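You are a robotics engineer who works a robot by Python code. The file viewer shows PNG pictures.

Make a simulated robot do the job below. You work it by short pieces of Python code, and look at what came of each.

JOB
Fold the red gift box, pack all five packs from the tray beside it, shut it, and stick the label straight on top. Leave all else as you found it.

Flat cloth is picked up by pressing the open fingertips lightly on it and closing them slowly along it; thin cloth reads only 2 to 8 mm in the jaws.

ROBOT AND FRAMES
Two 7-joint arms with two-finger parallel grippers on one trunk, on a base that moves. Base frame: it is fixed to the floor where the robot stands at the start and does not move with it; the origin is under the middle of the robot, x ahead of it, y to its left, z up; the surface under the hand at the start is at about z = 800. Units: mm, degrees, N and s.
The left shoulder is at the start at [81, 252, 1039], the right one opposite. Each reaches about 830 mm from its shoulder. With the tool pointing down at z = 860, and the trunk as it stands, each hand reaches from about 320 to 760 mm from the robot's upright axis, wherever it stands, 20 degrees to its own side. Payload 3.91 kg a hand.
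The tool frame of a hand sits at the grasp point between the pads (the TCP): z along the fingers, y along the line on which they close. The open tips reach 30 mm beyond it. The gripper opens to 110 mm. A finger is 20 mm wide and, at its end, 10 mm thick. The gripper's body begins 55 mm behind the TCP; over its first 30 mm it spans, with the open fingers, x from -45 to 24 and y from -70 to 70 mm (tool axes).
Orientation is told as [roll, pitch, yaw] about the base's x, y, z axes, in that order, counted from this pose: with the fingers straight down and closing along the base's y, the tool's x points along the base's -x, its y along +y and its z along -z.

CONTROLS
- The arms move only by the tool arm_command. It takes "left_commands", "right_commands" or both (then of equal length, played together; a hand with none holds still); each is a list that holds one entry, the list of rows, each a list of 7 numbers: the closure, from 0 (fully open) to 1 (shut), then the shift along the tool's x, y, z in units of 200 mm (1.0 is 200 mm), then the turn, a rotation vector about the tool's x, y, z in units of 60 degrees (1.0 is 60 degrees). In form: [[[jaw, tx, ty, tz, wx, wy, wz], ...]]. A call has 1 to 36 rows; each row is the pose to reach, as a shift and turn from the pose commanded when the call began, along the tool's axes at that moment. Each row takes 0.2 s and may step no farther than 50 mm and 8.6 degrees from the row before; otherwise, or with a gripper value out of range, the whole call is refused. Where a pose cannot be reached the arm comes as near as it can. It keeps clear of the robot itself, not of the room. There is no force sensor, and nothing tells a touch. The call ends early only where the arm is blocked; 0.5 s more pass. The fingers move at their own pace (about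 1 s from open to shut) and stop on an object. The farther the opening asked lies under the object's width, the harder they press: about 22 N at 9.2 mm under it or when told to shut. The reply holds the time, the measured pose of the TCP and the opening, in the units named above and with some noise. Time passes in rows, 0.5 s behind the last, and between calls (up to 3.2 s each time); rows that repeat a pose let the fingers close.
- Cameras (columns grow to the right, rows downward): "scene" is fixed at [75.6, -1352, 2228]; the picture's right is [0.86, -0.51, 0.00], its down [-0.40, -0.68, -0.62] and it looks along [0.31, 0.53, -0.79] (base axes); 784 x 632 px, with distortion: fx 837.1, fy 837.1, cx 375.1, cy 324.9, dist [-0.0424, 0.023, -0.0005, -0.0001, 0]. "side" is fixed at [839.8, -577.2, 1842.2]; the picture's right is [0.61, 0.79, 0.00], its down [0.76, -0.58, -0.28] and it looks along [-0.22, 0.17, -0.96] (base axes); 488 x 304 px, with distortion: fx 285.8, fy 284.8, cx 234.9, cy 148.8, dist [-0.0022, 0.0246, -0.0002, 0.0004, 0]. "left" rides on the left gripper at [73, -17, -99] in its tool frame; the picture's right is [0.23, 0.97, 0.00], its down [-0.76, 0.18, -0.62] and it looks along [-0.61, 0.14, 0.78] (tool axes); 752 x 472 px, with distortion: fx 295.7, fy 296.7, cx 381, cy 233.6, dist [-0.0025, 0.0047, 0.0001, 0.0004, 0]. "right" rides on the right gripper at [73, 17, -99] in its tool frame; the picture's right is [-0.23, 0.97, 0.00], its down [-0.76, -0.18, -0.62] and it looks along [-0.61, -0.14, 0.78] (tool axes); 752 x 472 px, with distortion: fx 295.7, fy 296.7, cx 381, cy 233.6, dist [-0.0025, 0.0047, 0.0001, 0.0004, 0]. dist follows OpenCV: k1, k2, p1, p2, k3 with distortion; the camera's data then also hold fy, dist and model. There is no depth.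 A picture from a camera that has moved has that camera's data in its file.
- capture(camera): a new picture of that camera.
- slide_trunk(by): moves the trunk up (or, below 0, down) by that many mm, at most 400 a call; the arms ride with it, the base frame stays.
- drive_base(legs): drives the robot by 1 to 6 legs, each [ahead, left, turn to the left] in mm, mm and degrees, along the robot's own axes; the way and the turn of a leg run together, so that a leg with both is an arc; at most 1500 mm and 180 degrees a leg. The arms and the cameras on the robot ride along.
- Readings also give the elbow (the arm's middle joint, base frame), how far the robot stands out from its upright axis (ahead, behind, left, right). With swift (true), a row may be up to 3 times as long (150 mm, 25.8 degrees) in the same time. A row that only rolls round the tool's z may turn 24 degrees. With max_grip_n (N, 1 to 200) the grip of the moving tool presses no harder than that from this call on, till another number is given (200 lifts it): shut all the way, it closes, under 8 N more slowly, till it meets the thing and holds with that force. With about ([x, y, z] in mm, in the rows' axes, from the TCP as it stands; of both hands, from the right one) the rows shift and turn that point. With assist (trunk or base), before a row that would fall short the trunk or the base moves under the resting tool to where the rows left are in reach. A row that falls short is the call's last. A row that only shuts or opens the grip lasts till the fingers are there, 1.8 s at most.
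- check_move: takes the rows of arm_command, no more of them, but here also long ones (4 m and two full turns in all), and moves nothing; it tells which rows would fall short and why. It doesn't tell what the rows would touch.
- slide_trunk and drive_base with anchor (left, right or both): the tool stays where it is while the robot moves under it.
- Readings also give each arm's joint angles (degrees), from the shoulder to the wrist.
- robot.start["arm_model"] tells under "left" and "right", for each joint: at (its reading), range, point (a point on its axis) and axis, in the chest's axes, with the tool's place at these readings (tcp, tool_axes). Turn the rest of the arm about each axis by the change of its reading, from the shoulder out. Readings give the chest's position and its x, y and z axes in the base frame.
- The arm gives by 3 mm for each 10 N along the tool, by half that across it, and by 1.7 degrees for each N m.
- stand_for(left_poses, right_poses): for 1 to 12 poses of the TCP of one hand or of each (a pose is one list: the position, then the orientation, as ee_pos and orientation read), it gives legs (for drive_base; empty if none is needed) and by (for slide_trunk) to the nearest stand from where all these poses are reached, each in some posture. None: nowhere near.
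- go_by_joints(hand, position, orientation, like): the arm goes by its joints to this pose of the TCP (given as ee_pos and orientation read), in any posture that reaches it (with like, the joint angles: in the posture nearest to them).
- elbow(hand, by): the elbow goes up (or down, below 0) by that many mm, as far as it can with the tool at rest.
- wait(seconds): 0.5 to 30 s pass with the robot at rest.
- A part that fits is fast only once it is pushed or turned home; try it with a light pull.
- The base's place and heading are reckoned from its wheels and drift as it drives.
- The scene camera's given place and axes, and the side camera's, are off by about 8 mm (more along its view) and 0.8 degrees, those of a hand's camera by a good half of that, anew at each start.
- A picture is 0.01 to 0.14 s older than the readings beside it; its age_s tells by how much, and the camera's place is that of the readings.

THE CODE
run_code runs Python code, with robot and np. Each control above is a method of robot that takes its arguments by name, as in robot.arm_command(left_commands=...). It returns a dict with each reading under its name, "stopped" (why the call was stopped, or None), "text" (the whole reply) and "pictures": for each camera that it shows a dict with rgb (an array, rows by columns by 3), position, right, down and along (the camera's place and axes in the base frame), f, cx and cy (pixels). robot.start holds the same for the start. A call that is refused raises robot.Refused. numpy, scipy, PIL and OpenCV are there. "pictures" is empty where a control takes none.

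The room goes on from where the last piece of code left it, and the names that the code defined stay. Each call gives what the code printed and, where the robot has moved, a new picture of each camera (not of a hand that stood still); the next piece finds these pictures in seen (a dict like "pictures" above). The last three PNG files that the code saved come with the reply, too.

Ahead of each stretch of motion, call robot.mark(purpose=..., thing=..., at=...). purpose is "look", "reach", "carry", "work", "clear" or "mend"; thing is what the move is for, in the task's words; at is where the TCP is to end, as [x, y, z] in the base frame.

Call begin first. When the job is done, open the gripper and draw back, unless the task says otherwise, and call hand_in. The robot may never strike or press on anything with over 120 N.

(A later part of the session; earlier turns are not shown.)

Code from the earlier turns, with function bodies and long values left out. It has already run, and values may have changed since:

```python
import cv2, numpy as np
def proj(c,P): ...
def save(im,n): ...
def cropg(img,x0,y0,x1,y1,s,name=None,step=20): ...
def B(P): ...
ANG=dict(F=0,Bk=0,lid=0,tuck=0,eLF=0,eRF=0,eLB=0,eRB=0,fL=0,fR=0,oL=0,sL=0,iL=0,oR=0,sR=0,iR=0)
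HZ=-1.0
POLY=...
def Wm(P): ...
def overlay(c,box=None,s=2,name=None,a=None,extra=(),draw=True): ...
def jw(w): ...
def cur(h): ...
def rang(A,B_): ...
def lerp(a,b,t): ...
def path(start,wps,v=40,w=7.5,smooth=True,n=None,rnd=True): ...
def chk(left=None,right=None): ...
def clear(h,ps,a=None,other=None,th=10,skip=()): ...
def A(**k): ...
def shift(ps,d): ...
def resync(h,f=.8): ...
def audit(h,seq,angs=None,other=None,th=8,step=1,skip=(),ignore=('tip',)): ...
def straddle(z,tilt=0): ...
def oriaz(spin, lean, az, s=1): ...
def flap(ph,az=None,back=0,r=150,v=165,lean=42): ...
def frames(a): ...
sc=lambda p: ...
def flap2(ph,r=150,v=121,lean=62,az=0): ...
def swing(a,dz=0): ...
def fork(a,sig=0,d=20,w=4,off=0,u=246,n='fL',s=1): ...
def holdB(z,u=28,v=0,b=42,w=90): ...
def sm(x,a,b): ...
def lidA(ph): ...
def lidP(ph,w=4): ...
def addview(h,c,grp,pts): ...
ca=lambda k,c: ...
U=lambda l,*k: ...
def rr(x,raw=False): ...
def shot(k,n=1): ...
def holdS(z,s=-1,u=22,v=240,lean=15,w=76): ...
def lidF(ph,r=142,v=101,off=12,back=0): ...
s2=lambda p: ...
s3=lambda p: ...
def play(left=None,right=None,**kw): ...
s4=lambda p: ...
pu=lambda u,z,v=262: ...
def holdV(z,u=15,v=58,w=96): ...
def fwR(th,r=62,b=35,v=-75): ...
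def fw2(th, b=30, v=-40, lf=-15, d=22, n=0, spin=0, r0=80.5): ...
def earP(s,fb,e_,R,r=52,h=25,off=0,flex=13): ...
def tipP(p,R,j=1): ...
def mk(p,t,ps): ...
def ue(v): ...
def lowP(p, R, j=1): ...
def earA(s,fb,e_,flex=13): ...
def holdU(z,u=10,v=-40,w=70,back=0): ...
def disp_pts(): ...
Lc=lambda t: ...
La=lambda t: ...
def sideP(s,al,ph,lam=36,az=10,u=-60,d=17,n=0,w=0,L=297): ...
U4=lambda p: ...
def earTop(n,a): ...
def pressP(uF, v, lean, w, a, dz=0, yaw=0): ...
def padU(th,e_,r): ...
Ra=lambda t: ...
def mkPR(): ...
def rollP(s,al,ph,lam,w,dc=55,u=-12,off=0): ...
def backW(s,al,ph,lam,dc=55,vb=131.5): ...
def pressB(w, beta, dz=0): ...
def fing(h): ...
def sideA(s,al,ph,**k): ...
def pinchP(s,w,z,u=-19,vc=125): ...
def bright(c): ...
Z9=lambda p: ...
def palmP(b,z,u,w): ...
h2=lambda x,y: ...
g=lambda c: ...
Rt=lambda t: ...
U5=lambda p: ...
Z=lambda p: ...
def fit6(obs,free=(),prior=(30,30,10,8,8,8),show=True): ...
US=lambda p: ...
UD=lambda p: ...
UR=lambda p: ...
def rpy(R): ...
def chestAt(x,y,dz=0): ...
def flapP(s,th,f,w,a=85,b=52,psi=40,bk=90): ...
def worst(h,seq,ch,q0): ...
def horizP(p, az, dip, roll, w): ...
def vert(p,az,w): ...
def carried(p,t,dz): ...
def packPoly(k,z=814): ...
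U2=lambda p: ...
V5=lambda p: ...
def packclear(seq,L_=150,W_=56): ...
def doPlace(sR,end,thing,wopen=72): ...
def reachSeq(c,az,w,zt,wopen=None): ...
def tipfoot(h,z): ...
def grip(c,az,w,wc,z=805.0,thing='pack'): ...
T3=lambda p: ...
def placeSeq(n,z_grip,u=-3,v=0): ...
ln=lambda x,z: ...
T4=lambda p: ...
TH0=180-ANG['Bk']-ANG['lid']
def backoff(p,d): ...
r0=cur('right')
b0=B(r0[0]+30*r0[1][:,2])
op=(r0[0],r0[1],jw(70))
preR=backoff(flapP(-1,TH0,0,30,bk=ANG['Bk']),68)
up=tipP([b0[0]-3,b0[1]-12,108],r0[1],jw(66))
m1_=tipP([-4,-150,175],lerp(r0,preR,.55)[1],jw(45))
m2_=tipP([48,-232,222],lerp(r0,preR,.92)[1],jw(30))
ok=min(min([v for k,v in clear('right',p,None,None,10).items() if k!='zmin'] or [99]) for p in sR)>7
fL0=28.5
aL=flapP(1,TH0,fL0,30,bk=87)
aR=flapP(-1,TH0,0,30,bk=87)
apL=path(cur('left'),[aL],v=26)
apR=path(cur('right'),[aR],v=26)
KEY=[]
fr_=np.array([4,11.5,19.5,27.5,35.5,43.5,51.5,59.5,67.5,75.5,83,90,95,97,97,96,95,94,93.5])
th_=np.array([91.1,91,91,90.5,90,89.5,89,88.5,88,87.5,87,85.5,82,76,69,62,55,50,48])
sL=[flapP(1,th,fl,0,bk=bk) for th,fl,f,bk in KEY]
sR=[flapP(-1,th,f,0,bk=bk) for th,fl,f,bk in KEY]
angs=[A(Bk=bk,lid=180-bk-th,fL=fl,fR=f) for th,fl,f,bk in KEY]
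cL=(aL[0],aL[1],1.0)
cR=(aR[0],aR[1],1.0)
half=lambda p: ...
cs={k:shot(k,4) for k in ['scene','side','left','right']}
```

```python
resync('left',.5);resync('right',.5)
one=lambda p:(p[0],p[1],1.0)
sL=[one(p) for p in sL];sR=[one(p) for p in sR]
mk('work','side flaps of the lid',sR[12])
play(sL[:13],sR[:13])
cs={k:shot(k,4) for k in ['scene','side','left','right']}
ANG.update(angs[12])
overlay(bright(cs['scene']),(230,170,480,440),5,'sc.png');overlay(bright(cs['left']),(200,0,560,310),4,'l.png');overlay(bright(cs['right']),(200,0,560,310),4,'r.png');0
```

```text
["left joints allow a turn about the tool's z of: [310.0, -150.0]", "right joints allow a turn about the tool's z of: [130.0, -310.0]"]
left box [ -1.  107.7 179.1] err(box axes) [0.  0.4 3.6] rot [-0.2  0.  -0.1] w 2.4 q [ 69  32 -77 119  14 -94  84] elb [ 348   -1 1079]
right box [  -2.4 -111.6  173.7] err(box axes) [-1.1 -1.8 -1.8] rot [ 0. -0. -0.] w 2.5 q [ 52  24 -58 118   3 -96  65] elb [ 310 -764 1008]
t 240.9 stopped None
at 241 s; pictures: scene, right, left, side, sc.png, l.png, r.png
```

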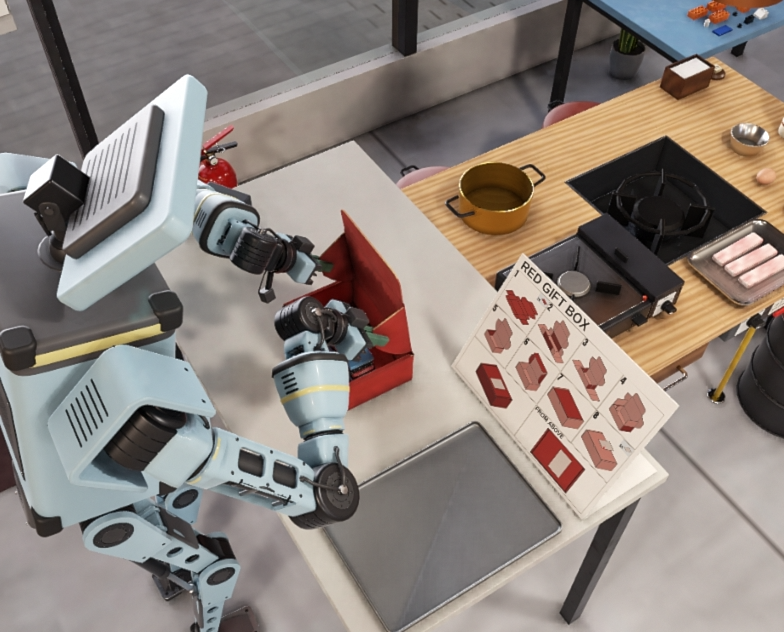

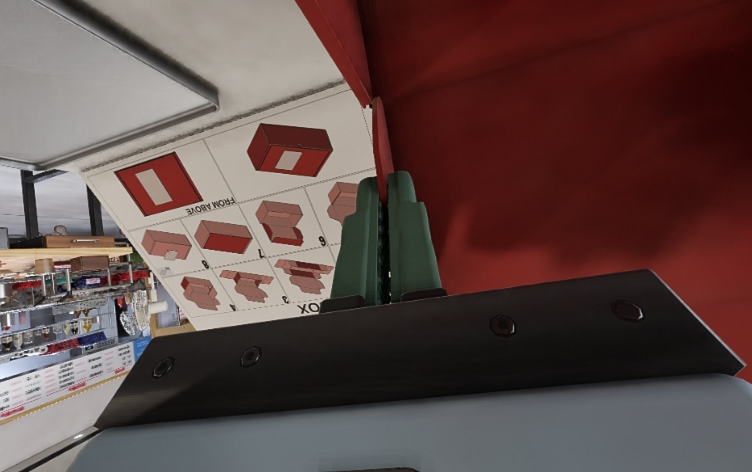

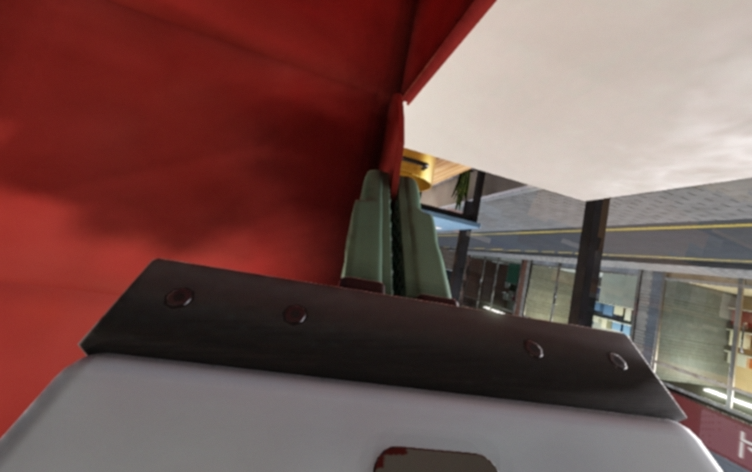

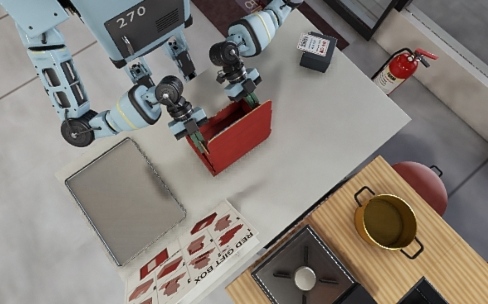

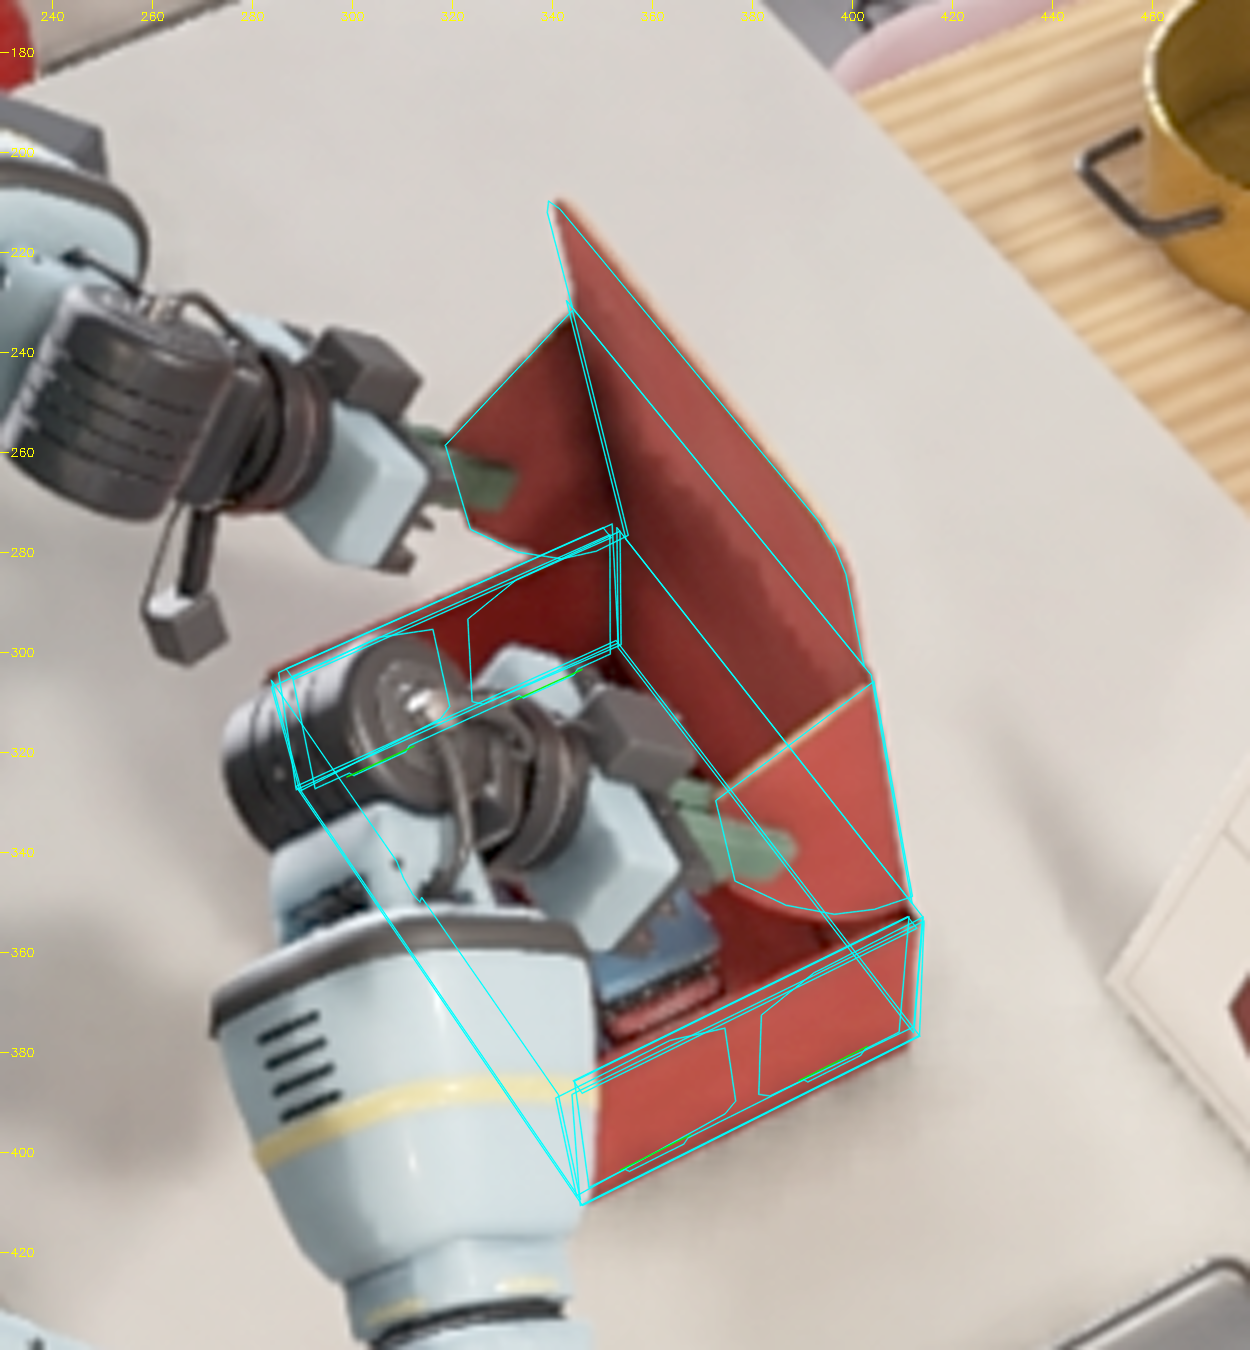

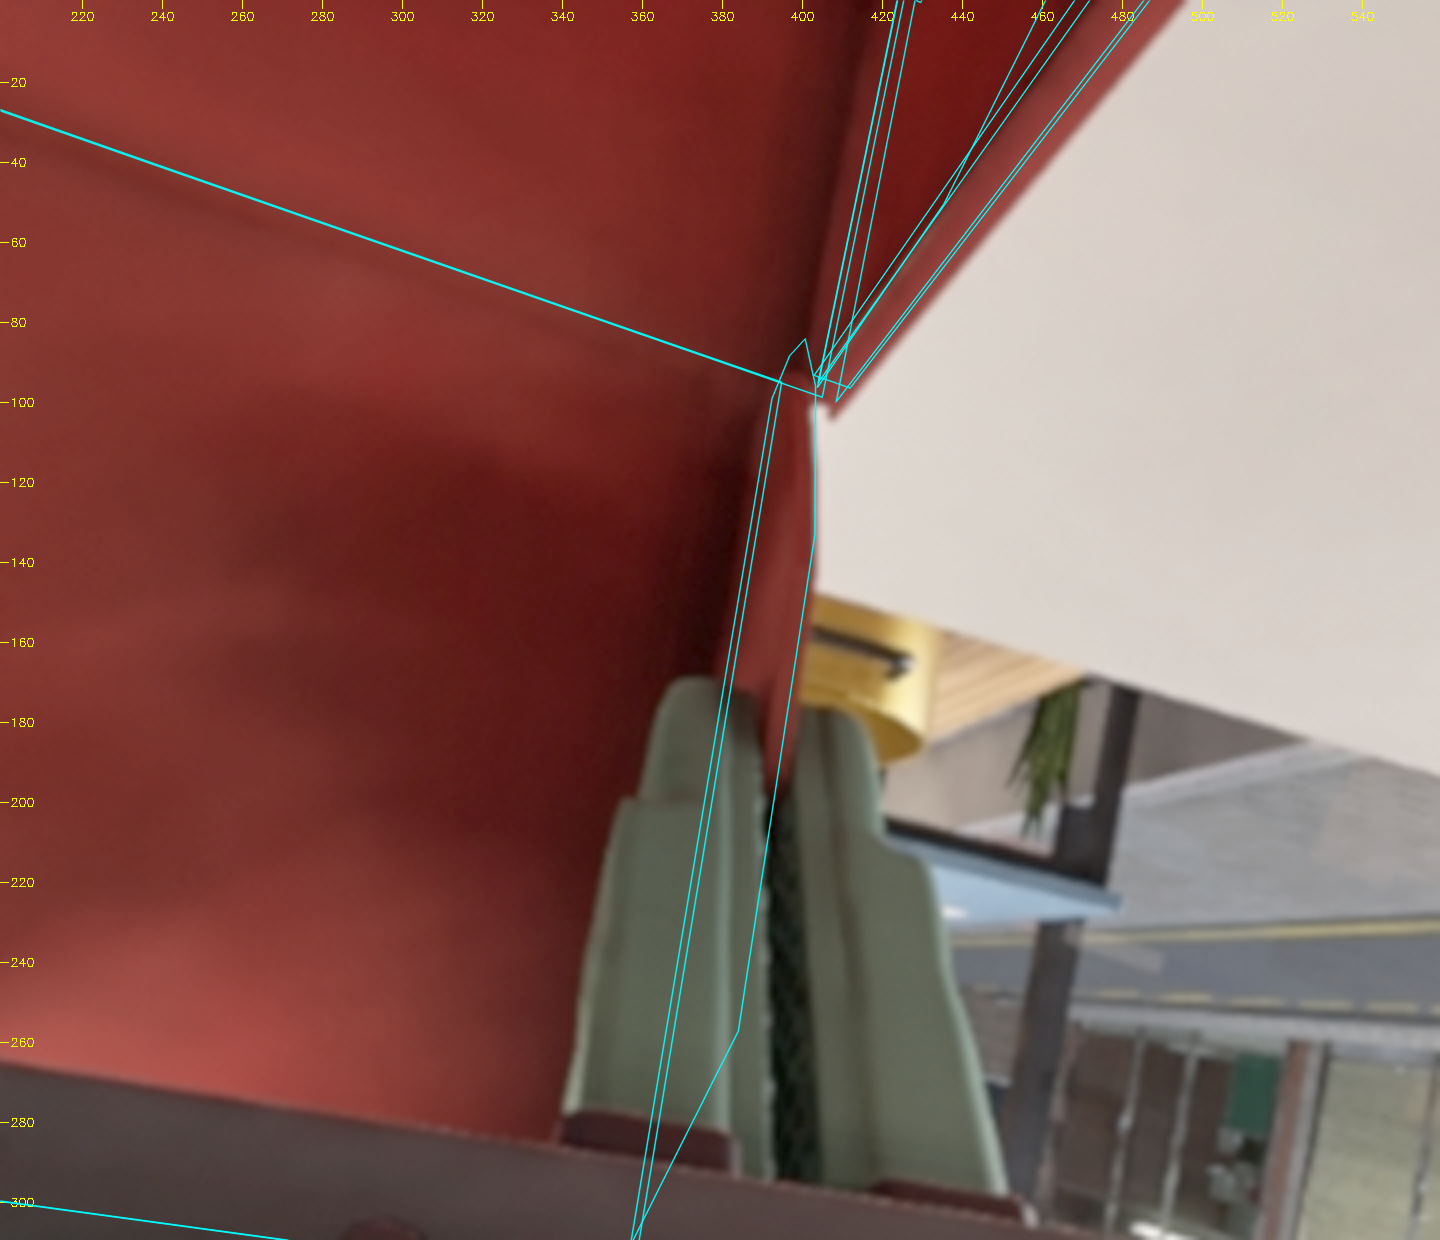

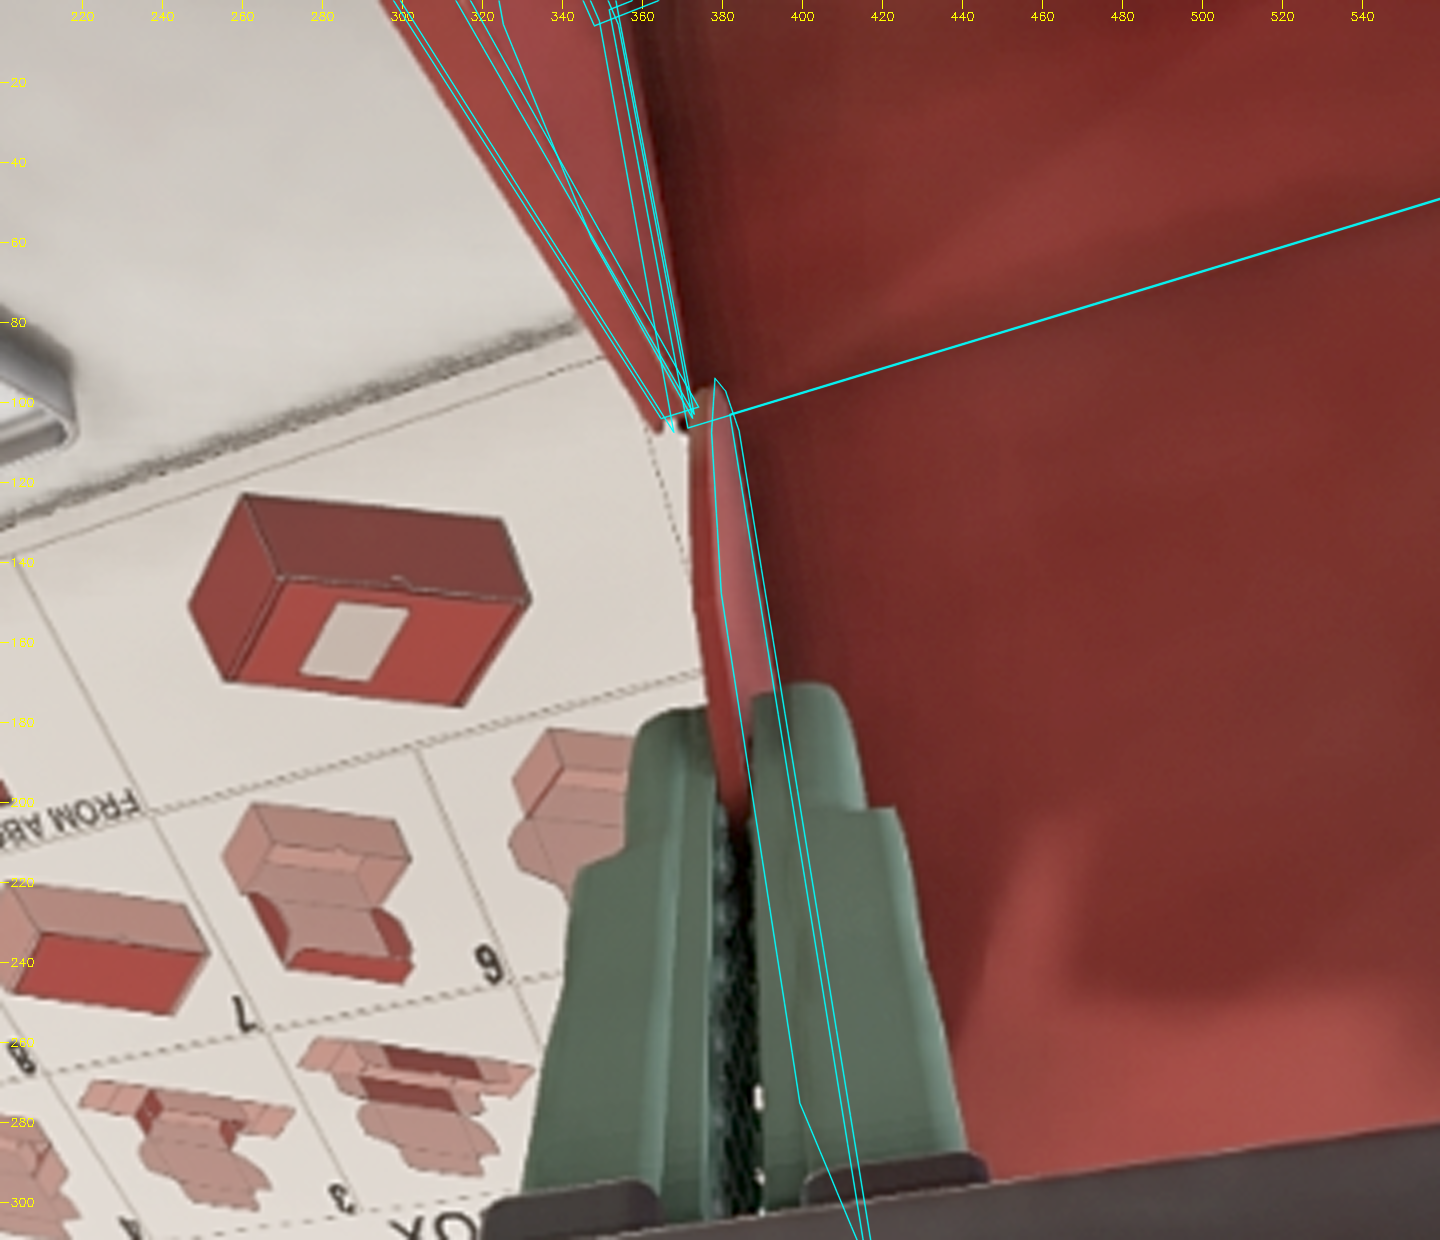

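```python
resync('left',.5);resync('right',.5)
mk('work','lid of the box, with its side flaps going inside',sR[-1])
play([shift(p,[-2,0,0]) for p in sL[13:]],[shift(p,[-2,0,0]) for p in sR[13:]])
cs={k:shot(k,4) for k in ['scene','side','left','right']}
ANG.update(angs[-1])
overlay(bright(cs['scene']),(250,210,450,430),6,'sc.png');overlay(bright(cs['left']),(200,0,560,310),4,'l.png');overlay(bright(cs['right']),(200,0,560,310),4,'r.png');0
```

```text
["left joints allow a turn about the tool's z of: [320.0, -110.0]", "right joints allow a turn about the tool's z of: [110.0, -320.0]"]
left box [-47.3 110.1 113. ] err(box axes) [-1.3 -1.5  1.9] rot [-0.3 -0.3  0.3] w 2.8 q [ 58  33 -99 114 -41 -91 104] elb [ 301    5 1026]
right box [ -48.2 -110.2  110.9] err(box axes) [-2.2  1.5 -0.2] rot [-0.2 -0.1 -0.5] w 2.6 q [ 39  29 -77 112 -50 -79  91] elb [ 241 -792  969]
t 242.6 stopped None
at 243 s; pictures: scene, right, left, side, sc.png, l.png, r.png
```

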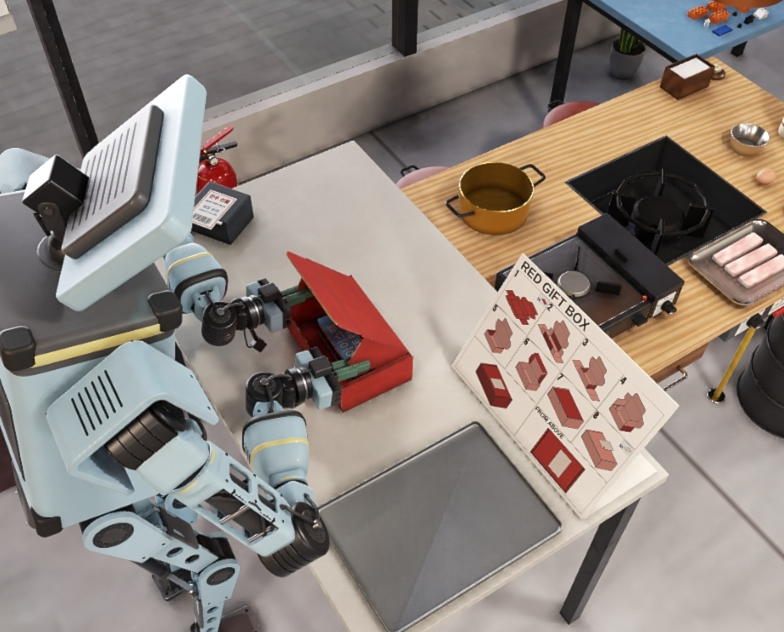

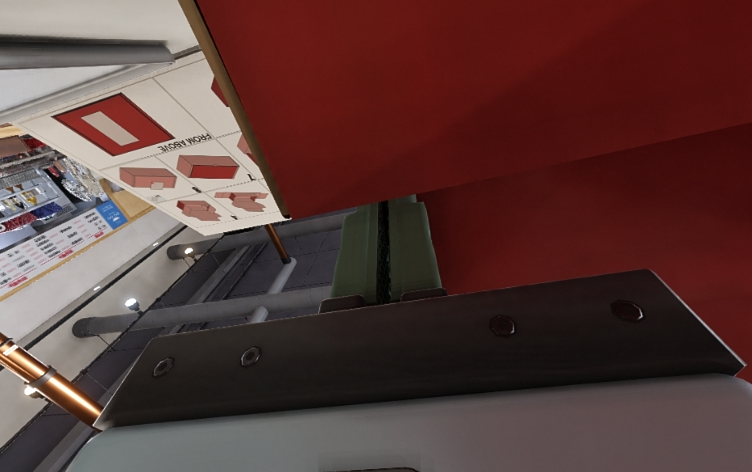

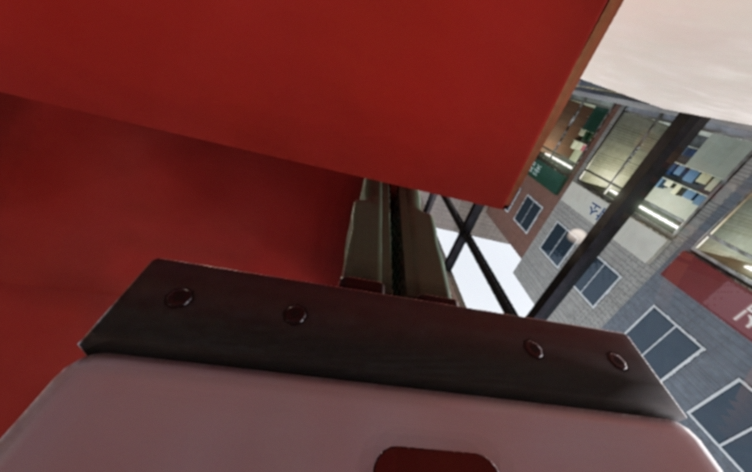

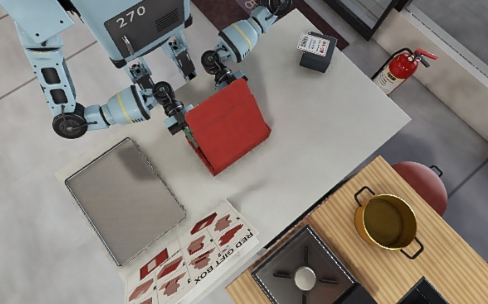

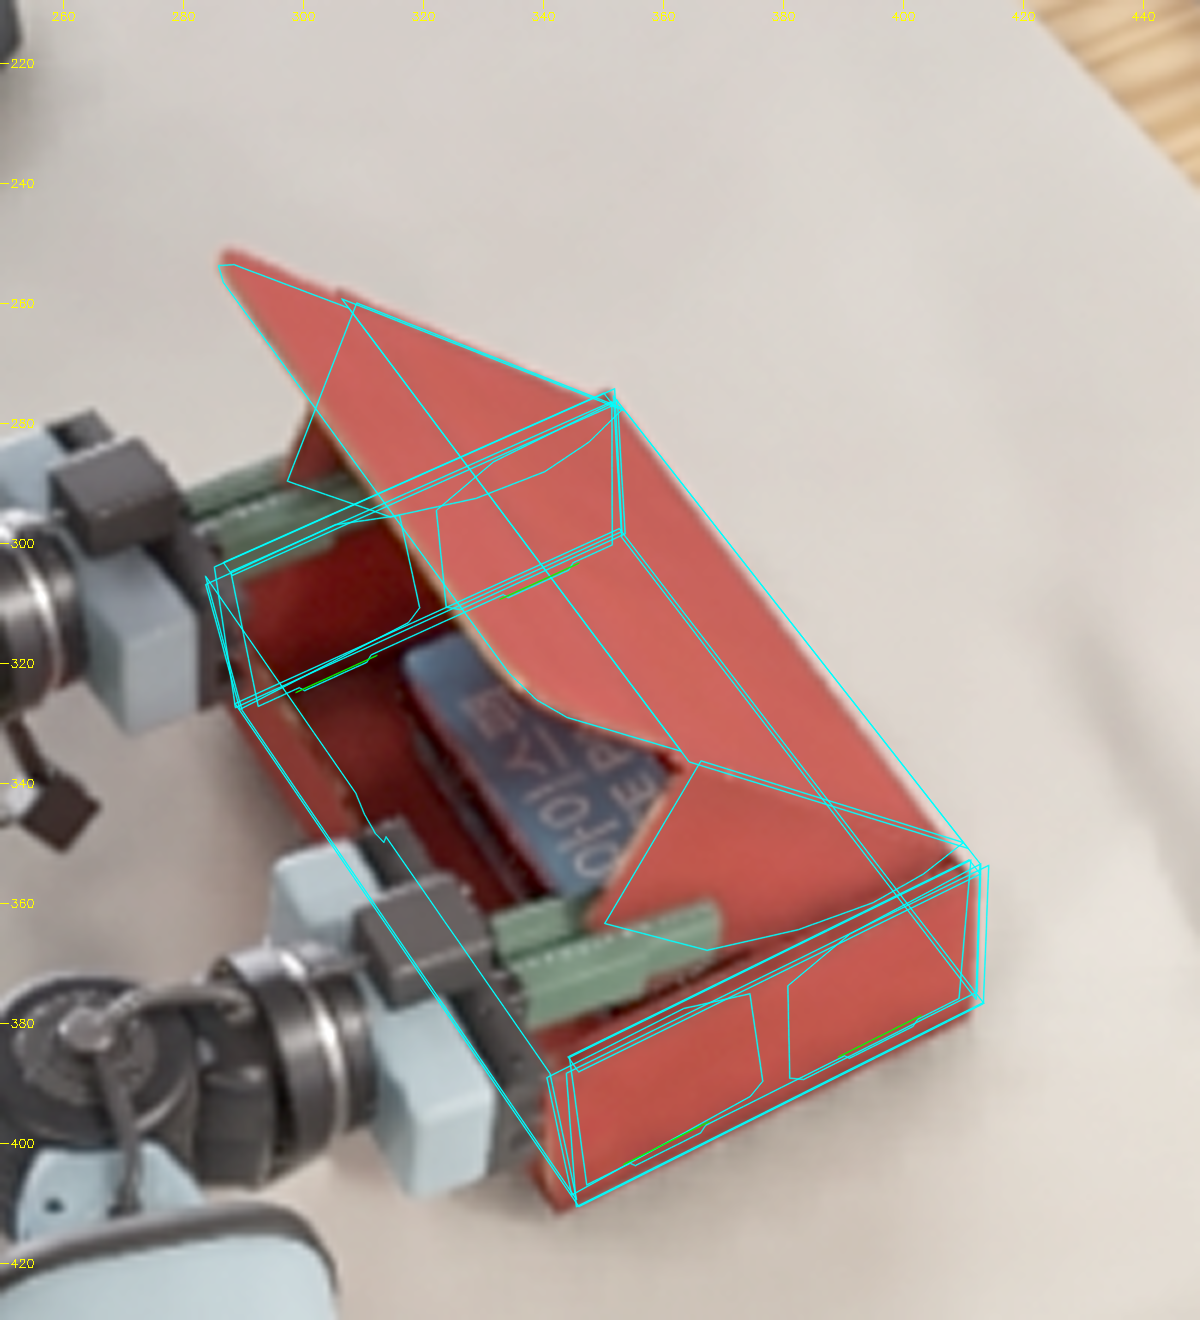

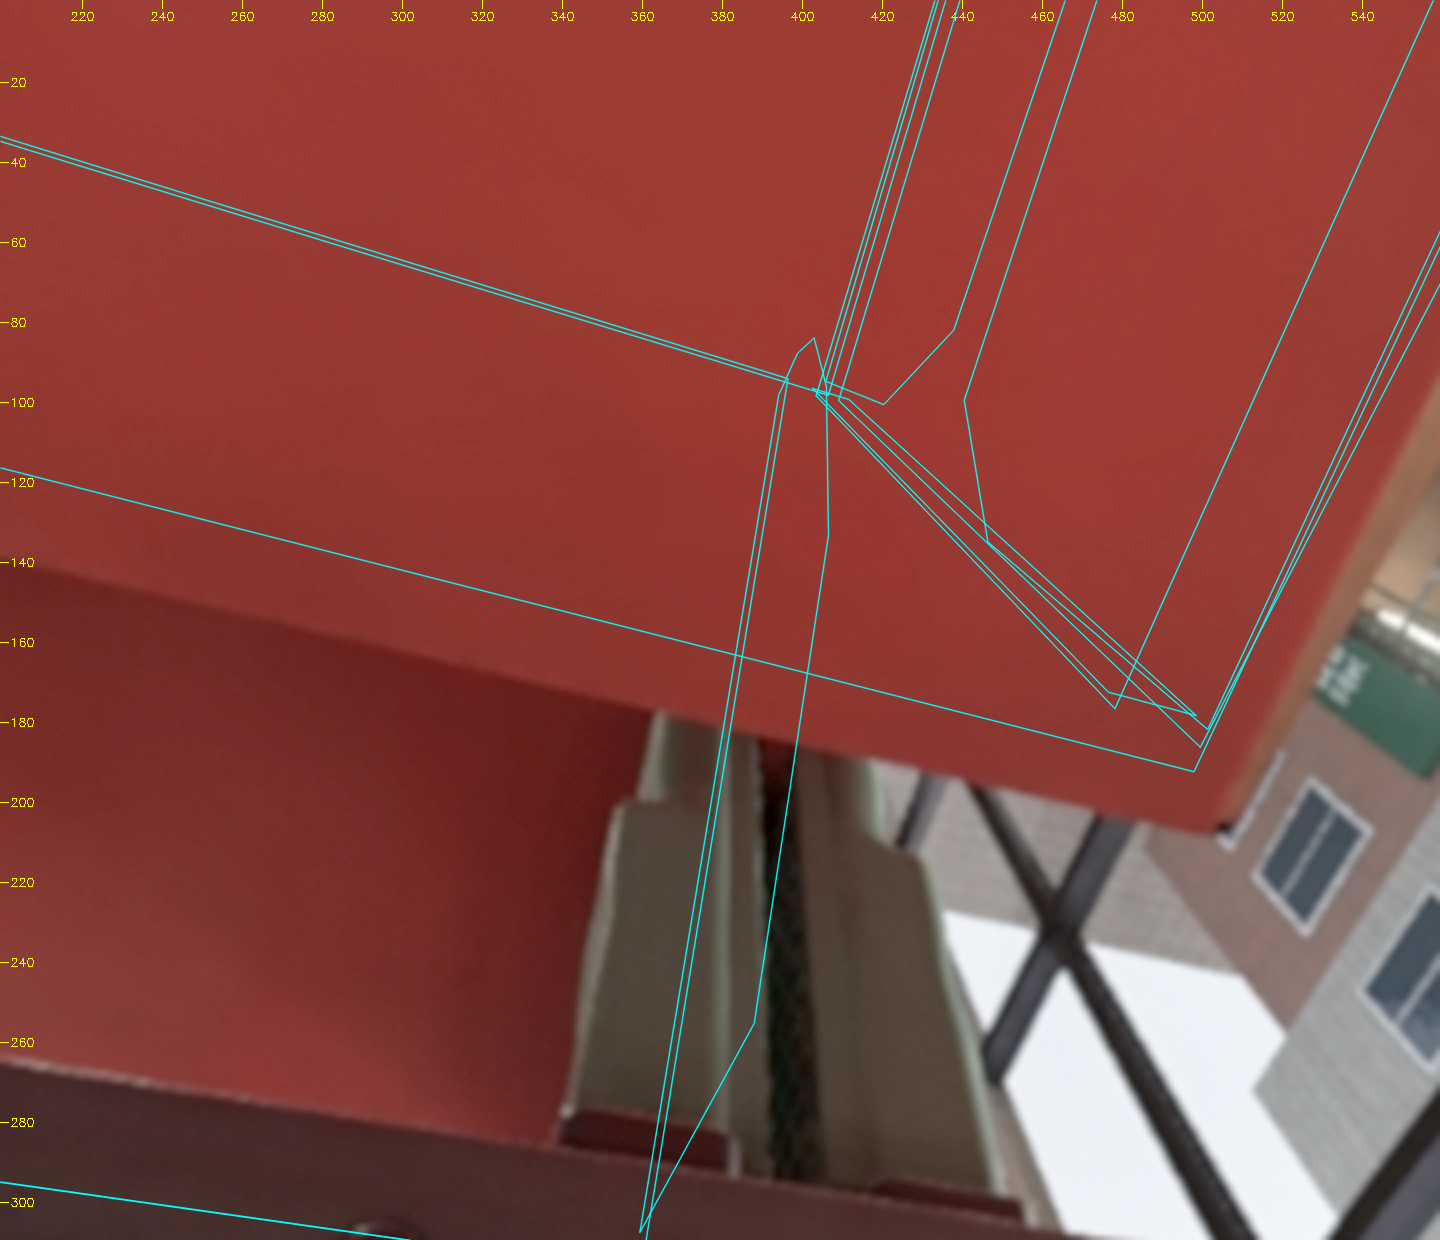

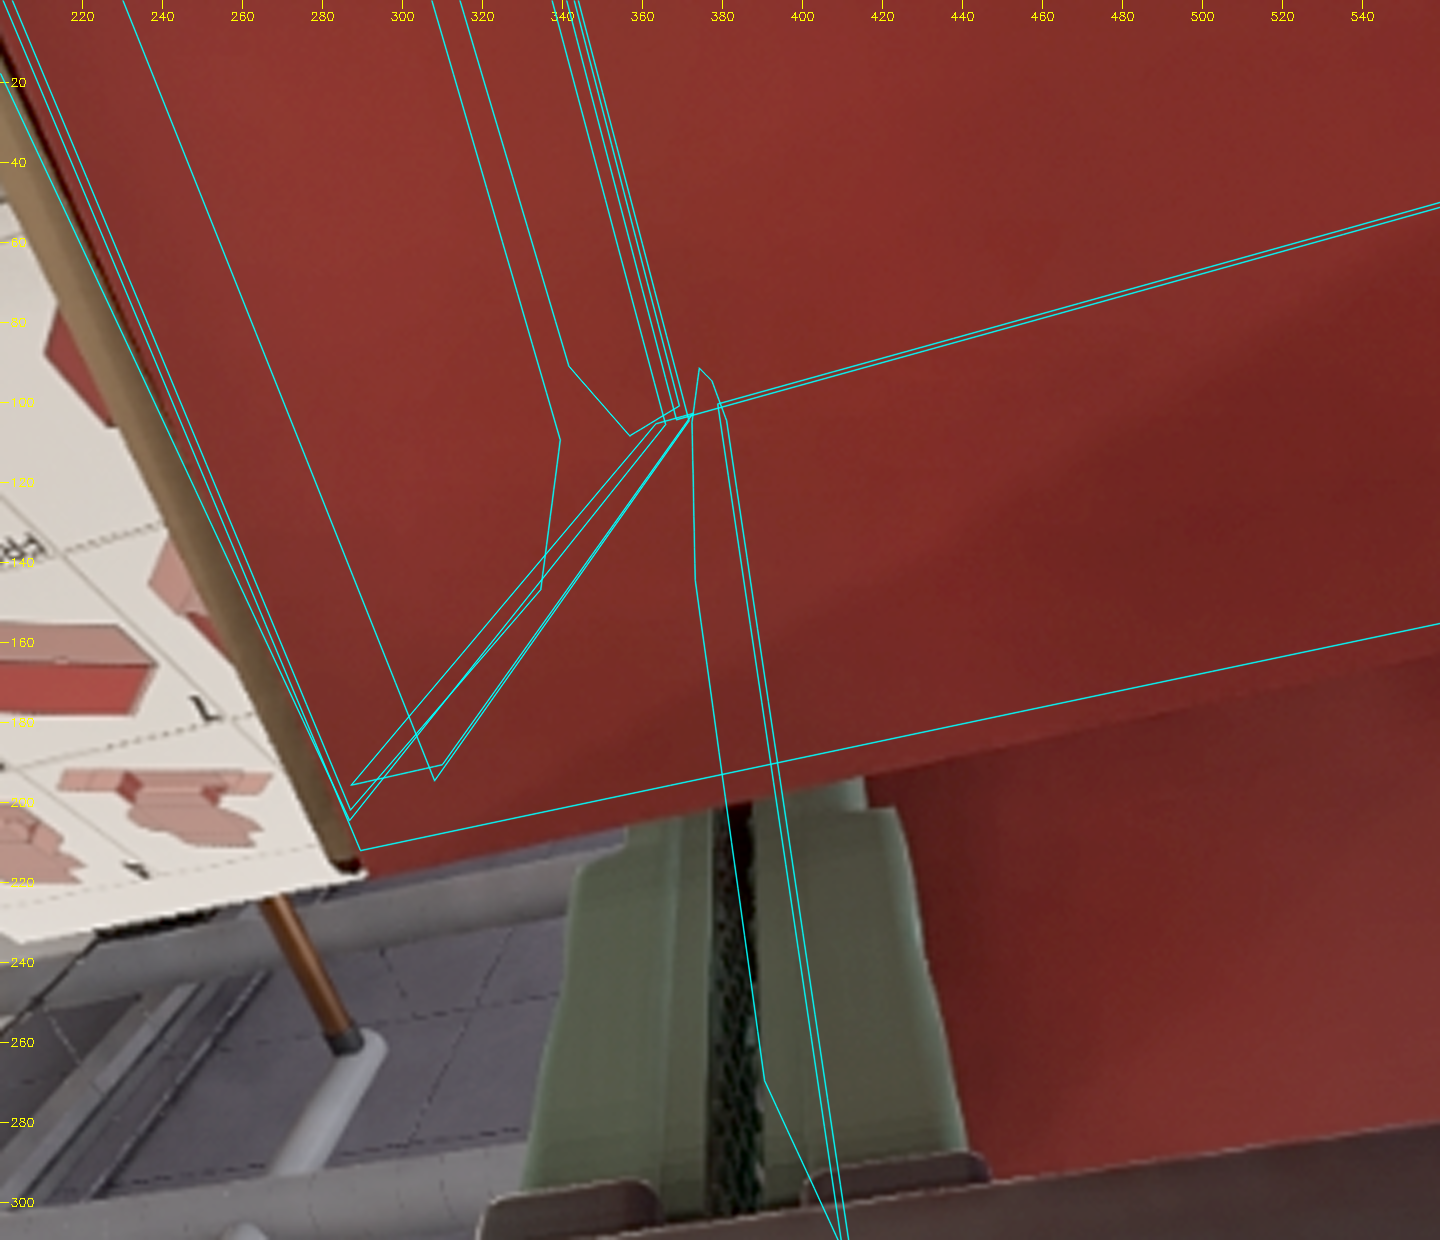

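```python
cs=shot('scene',6);cd=shot('side',6);cl=shot('left',3);cr=shot('right',3)
cropg(g(cs),250,210,450,430,6,'a.png')
cropg(g(cd),150,60,330,220,6,'b.png')
save(np.vstack([g(cl),g(cr)]),'c.png')
```

```text
Traceback (most recent call last):
  File "code185", line 2, in <module>
    cropg(g(cs),250,210,450,430,6,'a.png')
    ~~~~~^^^^^^^^^^^^^^^^^^^^^^^^^^^^^^^^^
  File "code4", line 3, in cropg
    c=img[y0:y1,x0:x1]
      ~~~^^^^^^^^^^^^^
KeyError: (slice(210, 430, None), slice(250, 450, None))
at 243 s; pictures: none, as the robot has not moved
```

```python
overlay(g(cs),(250,210,450,430),6,'a.png',draw=False)
overlay(g(cs),(250,210,450,430),6,'b.png')
save(np.vstack([g(cl)['rgb'],g(cr)['rgb']]),'c.png')
```

```text
at 243 s; pictures: a.png, b.png, c.png
```

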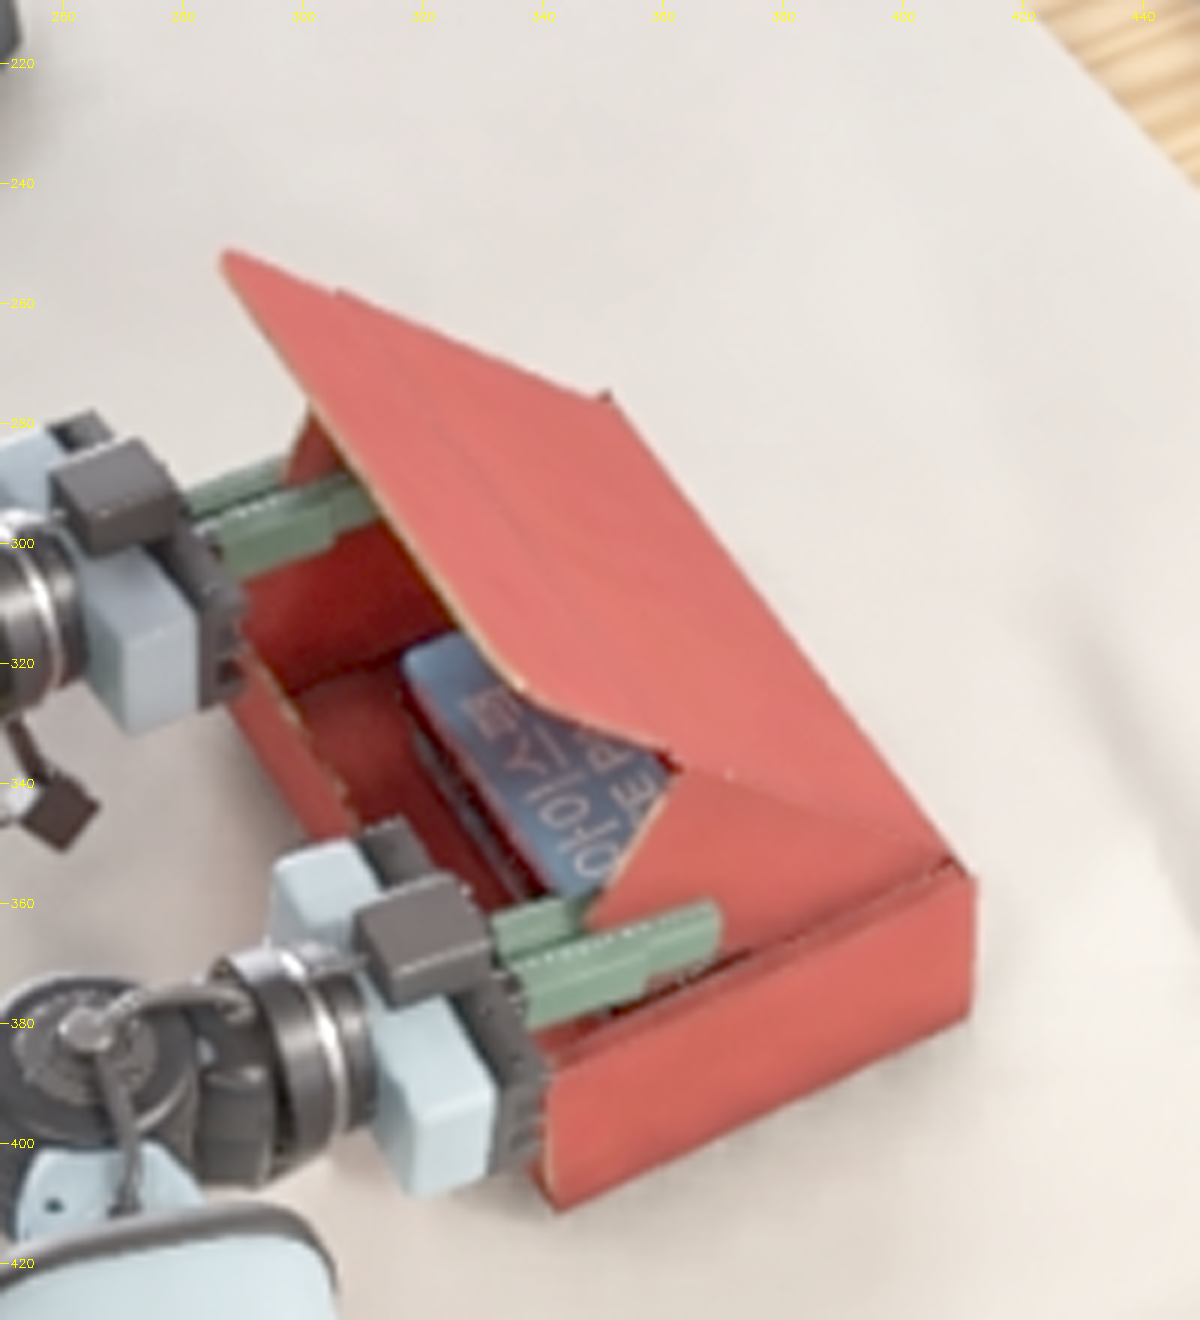

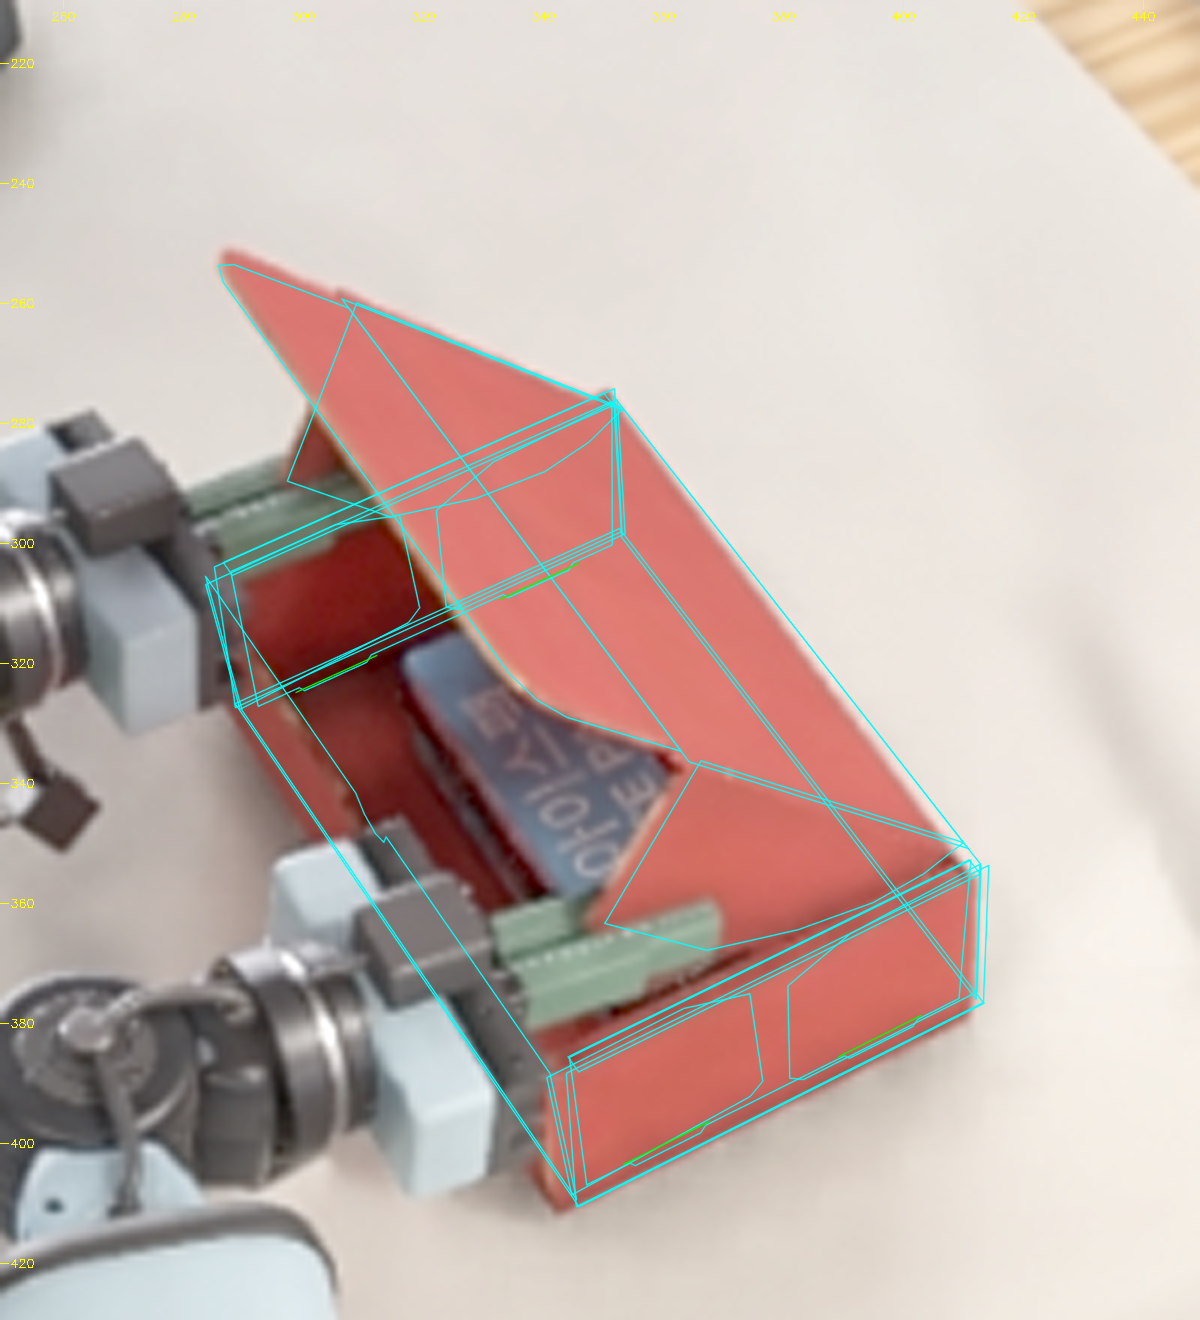

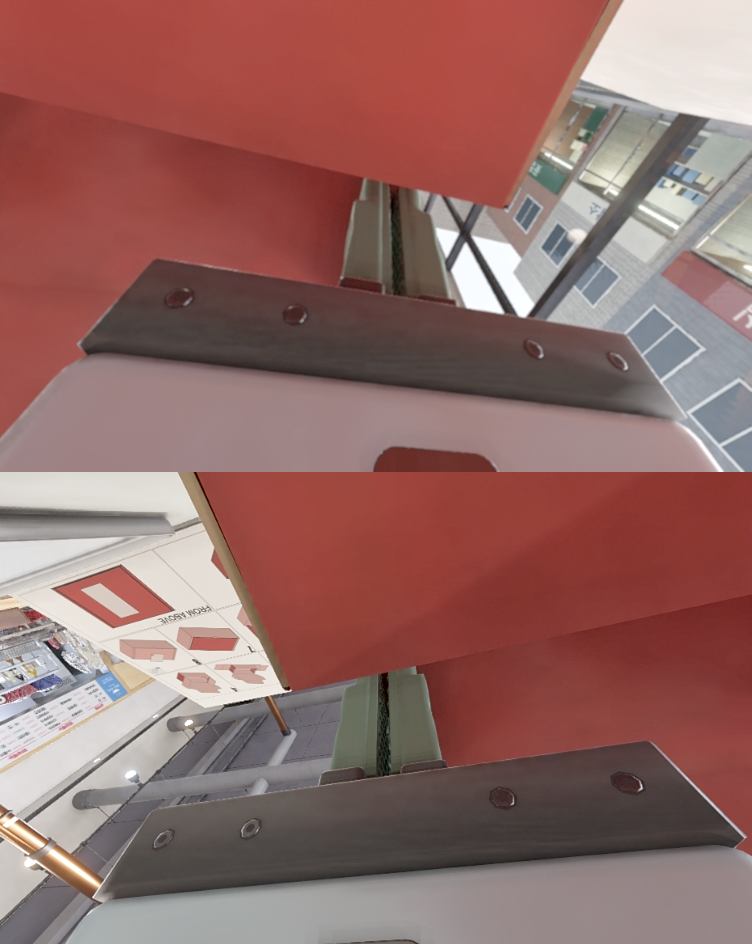

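```python
print(POLY['F'],POLY['Bk'],POLY['oR'],HZ)
print(proj(cd,Wm([[0,0,80]])))
overlay(g(cd),(150,40,350,220),6,'a.png',draw=False)
overlay(g(cd),(150,40,350,220),6,'b.png')
save(np.vstack([overlay(g(cl),None,1),overlay(g(cr),None,1)]),'c.png')
```

```text
[(-81.5, -125), (-162, -125), (-162, -11), (-154, -7), (-151, 0), (-154, 7), (-162, 11), (-162, 125), (-81.5, 125)] [(81.5, -125), (161, -125), (161, 125), (81.5, 125)] [(-82, -128.5), (-82, -208.5), (82, -208.5), (82, -128.5)] -1.0
[[229.4  133.59]]
at 243 s; pictures: a.png, b.png, c.png
```

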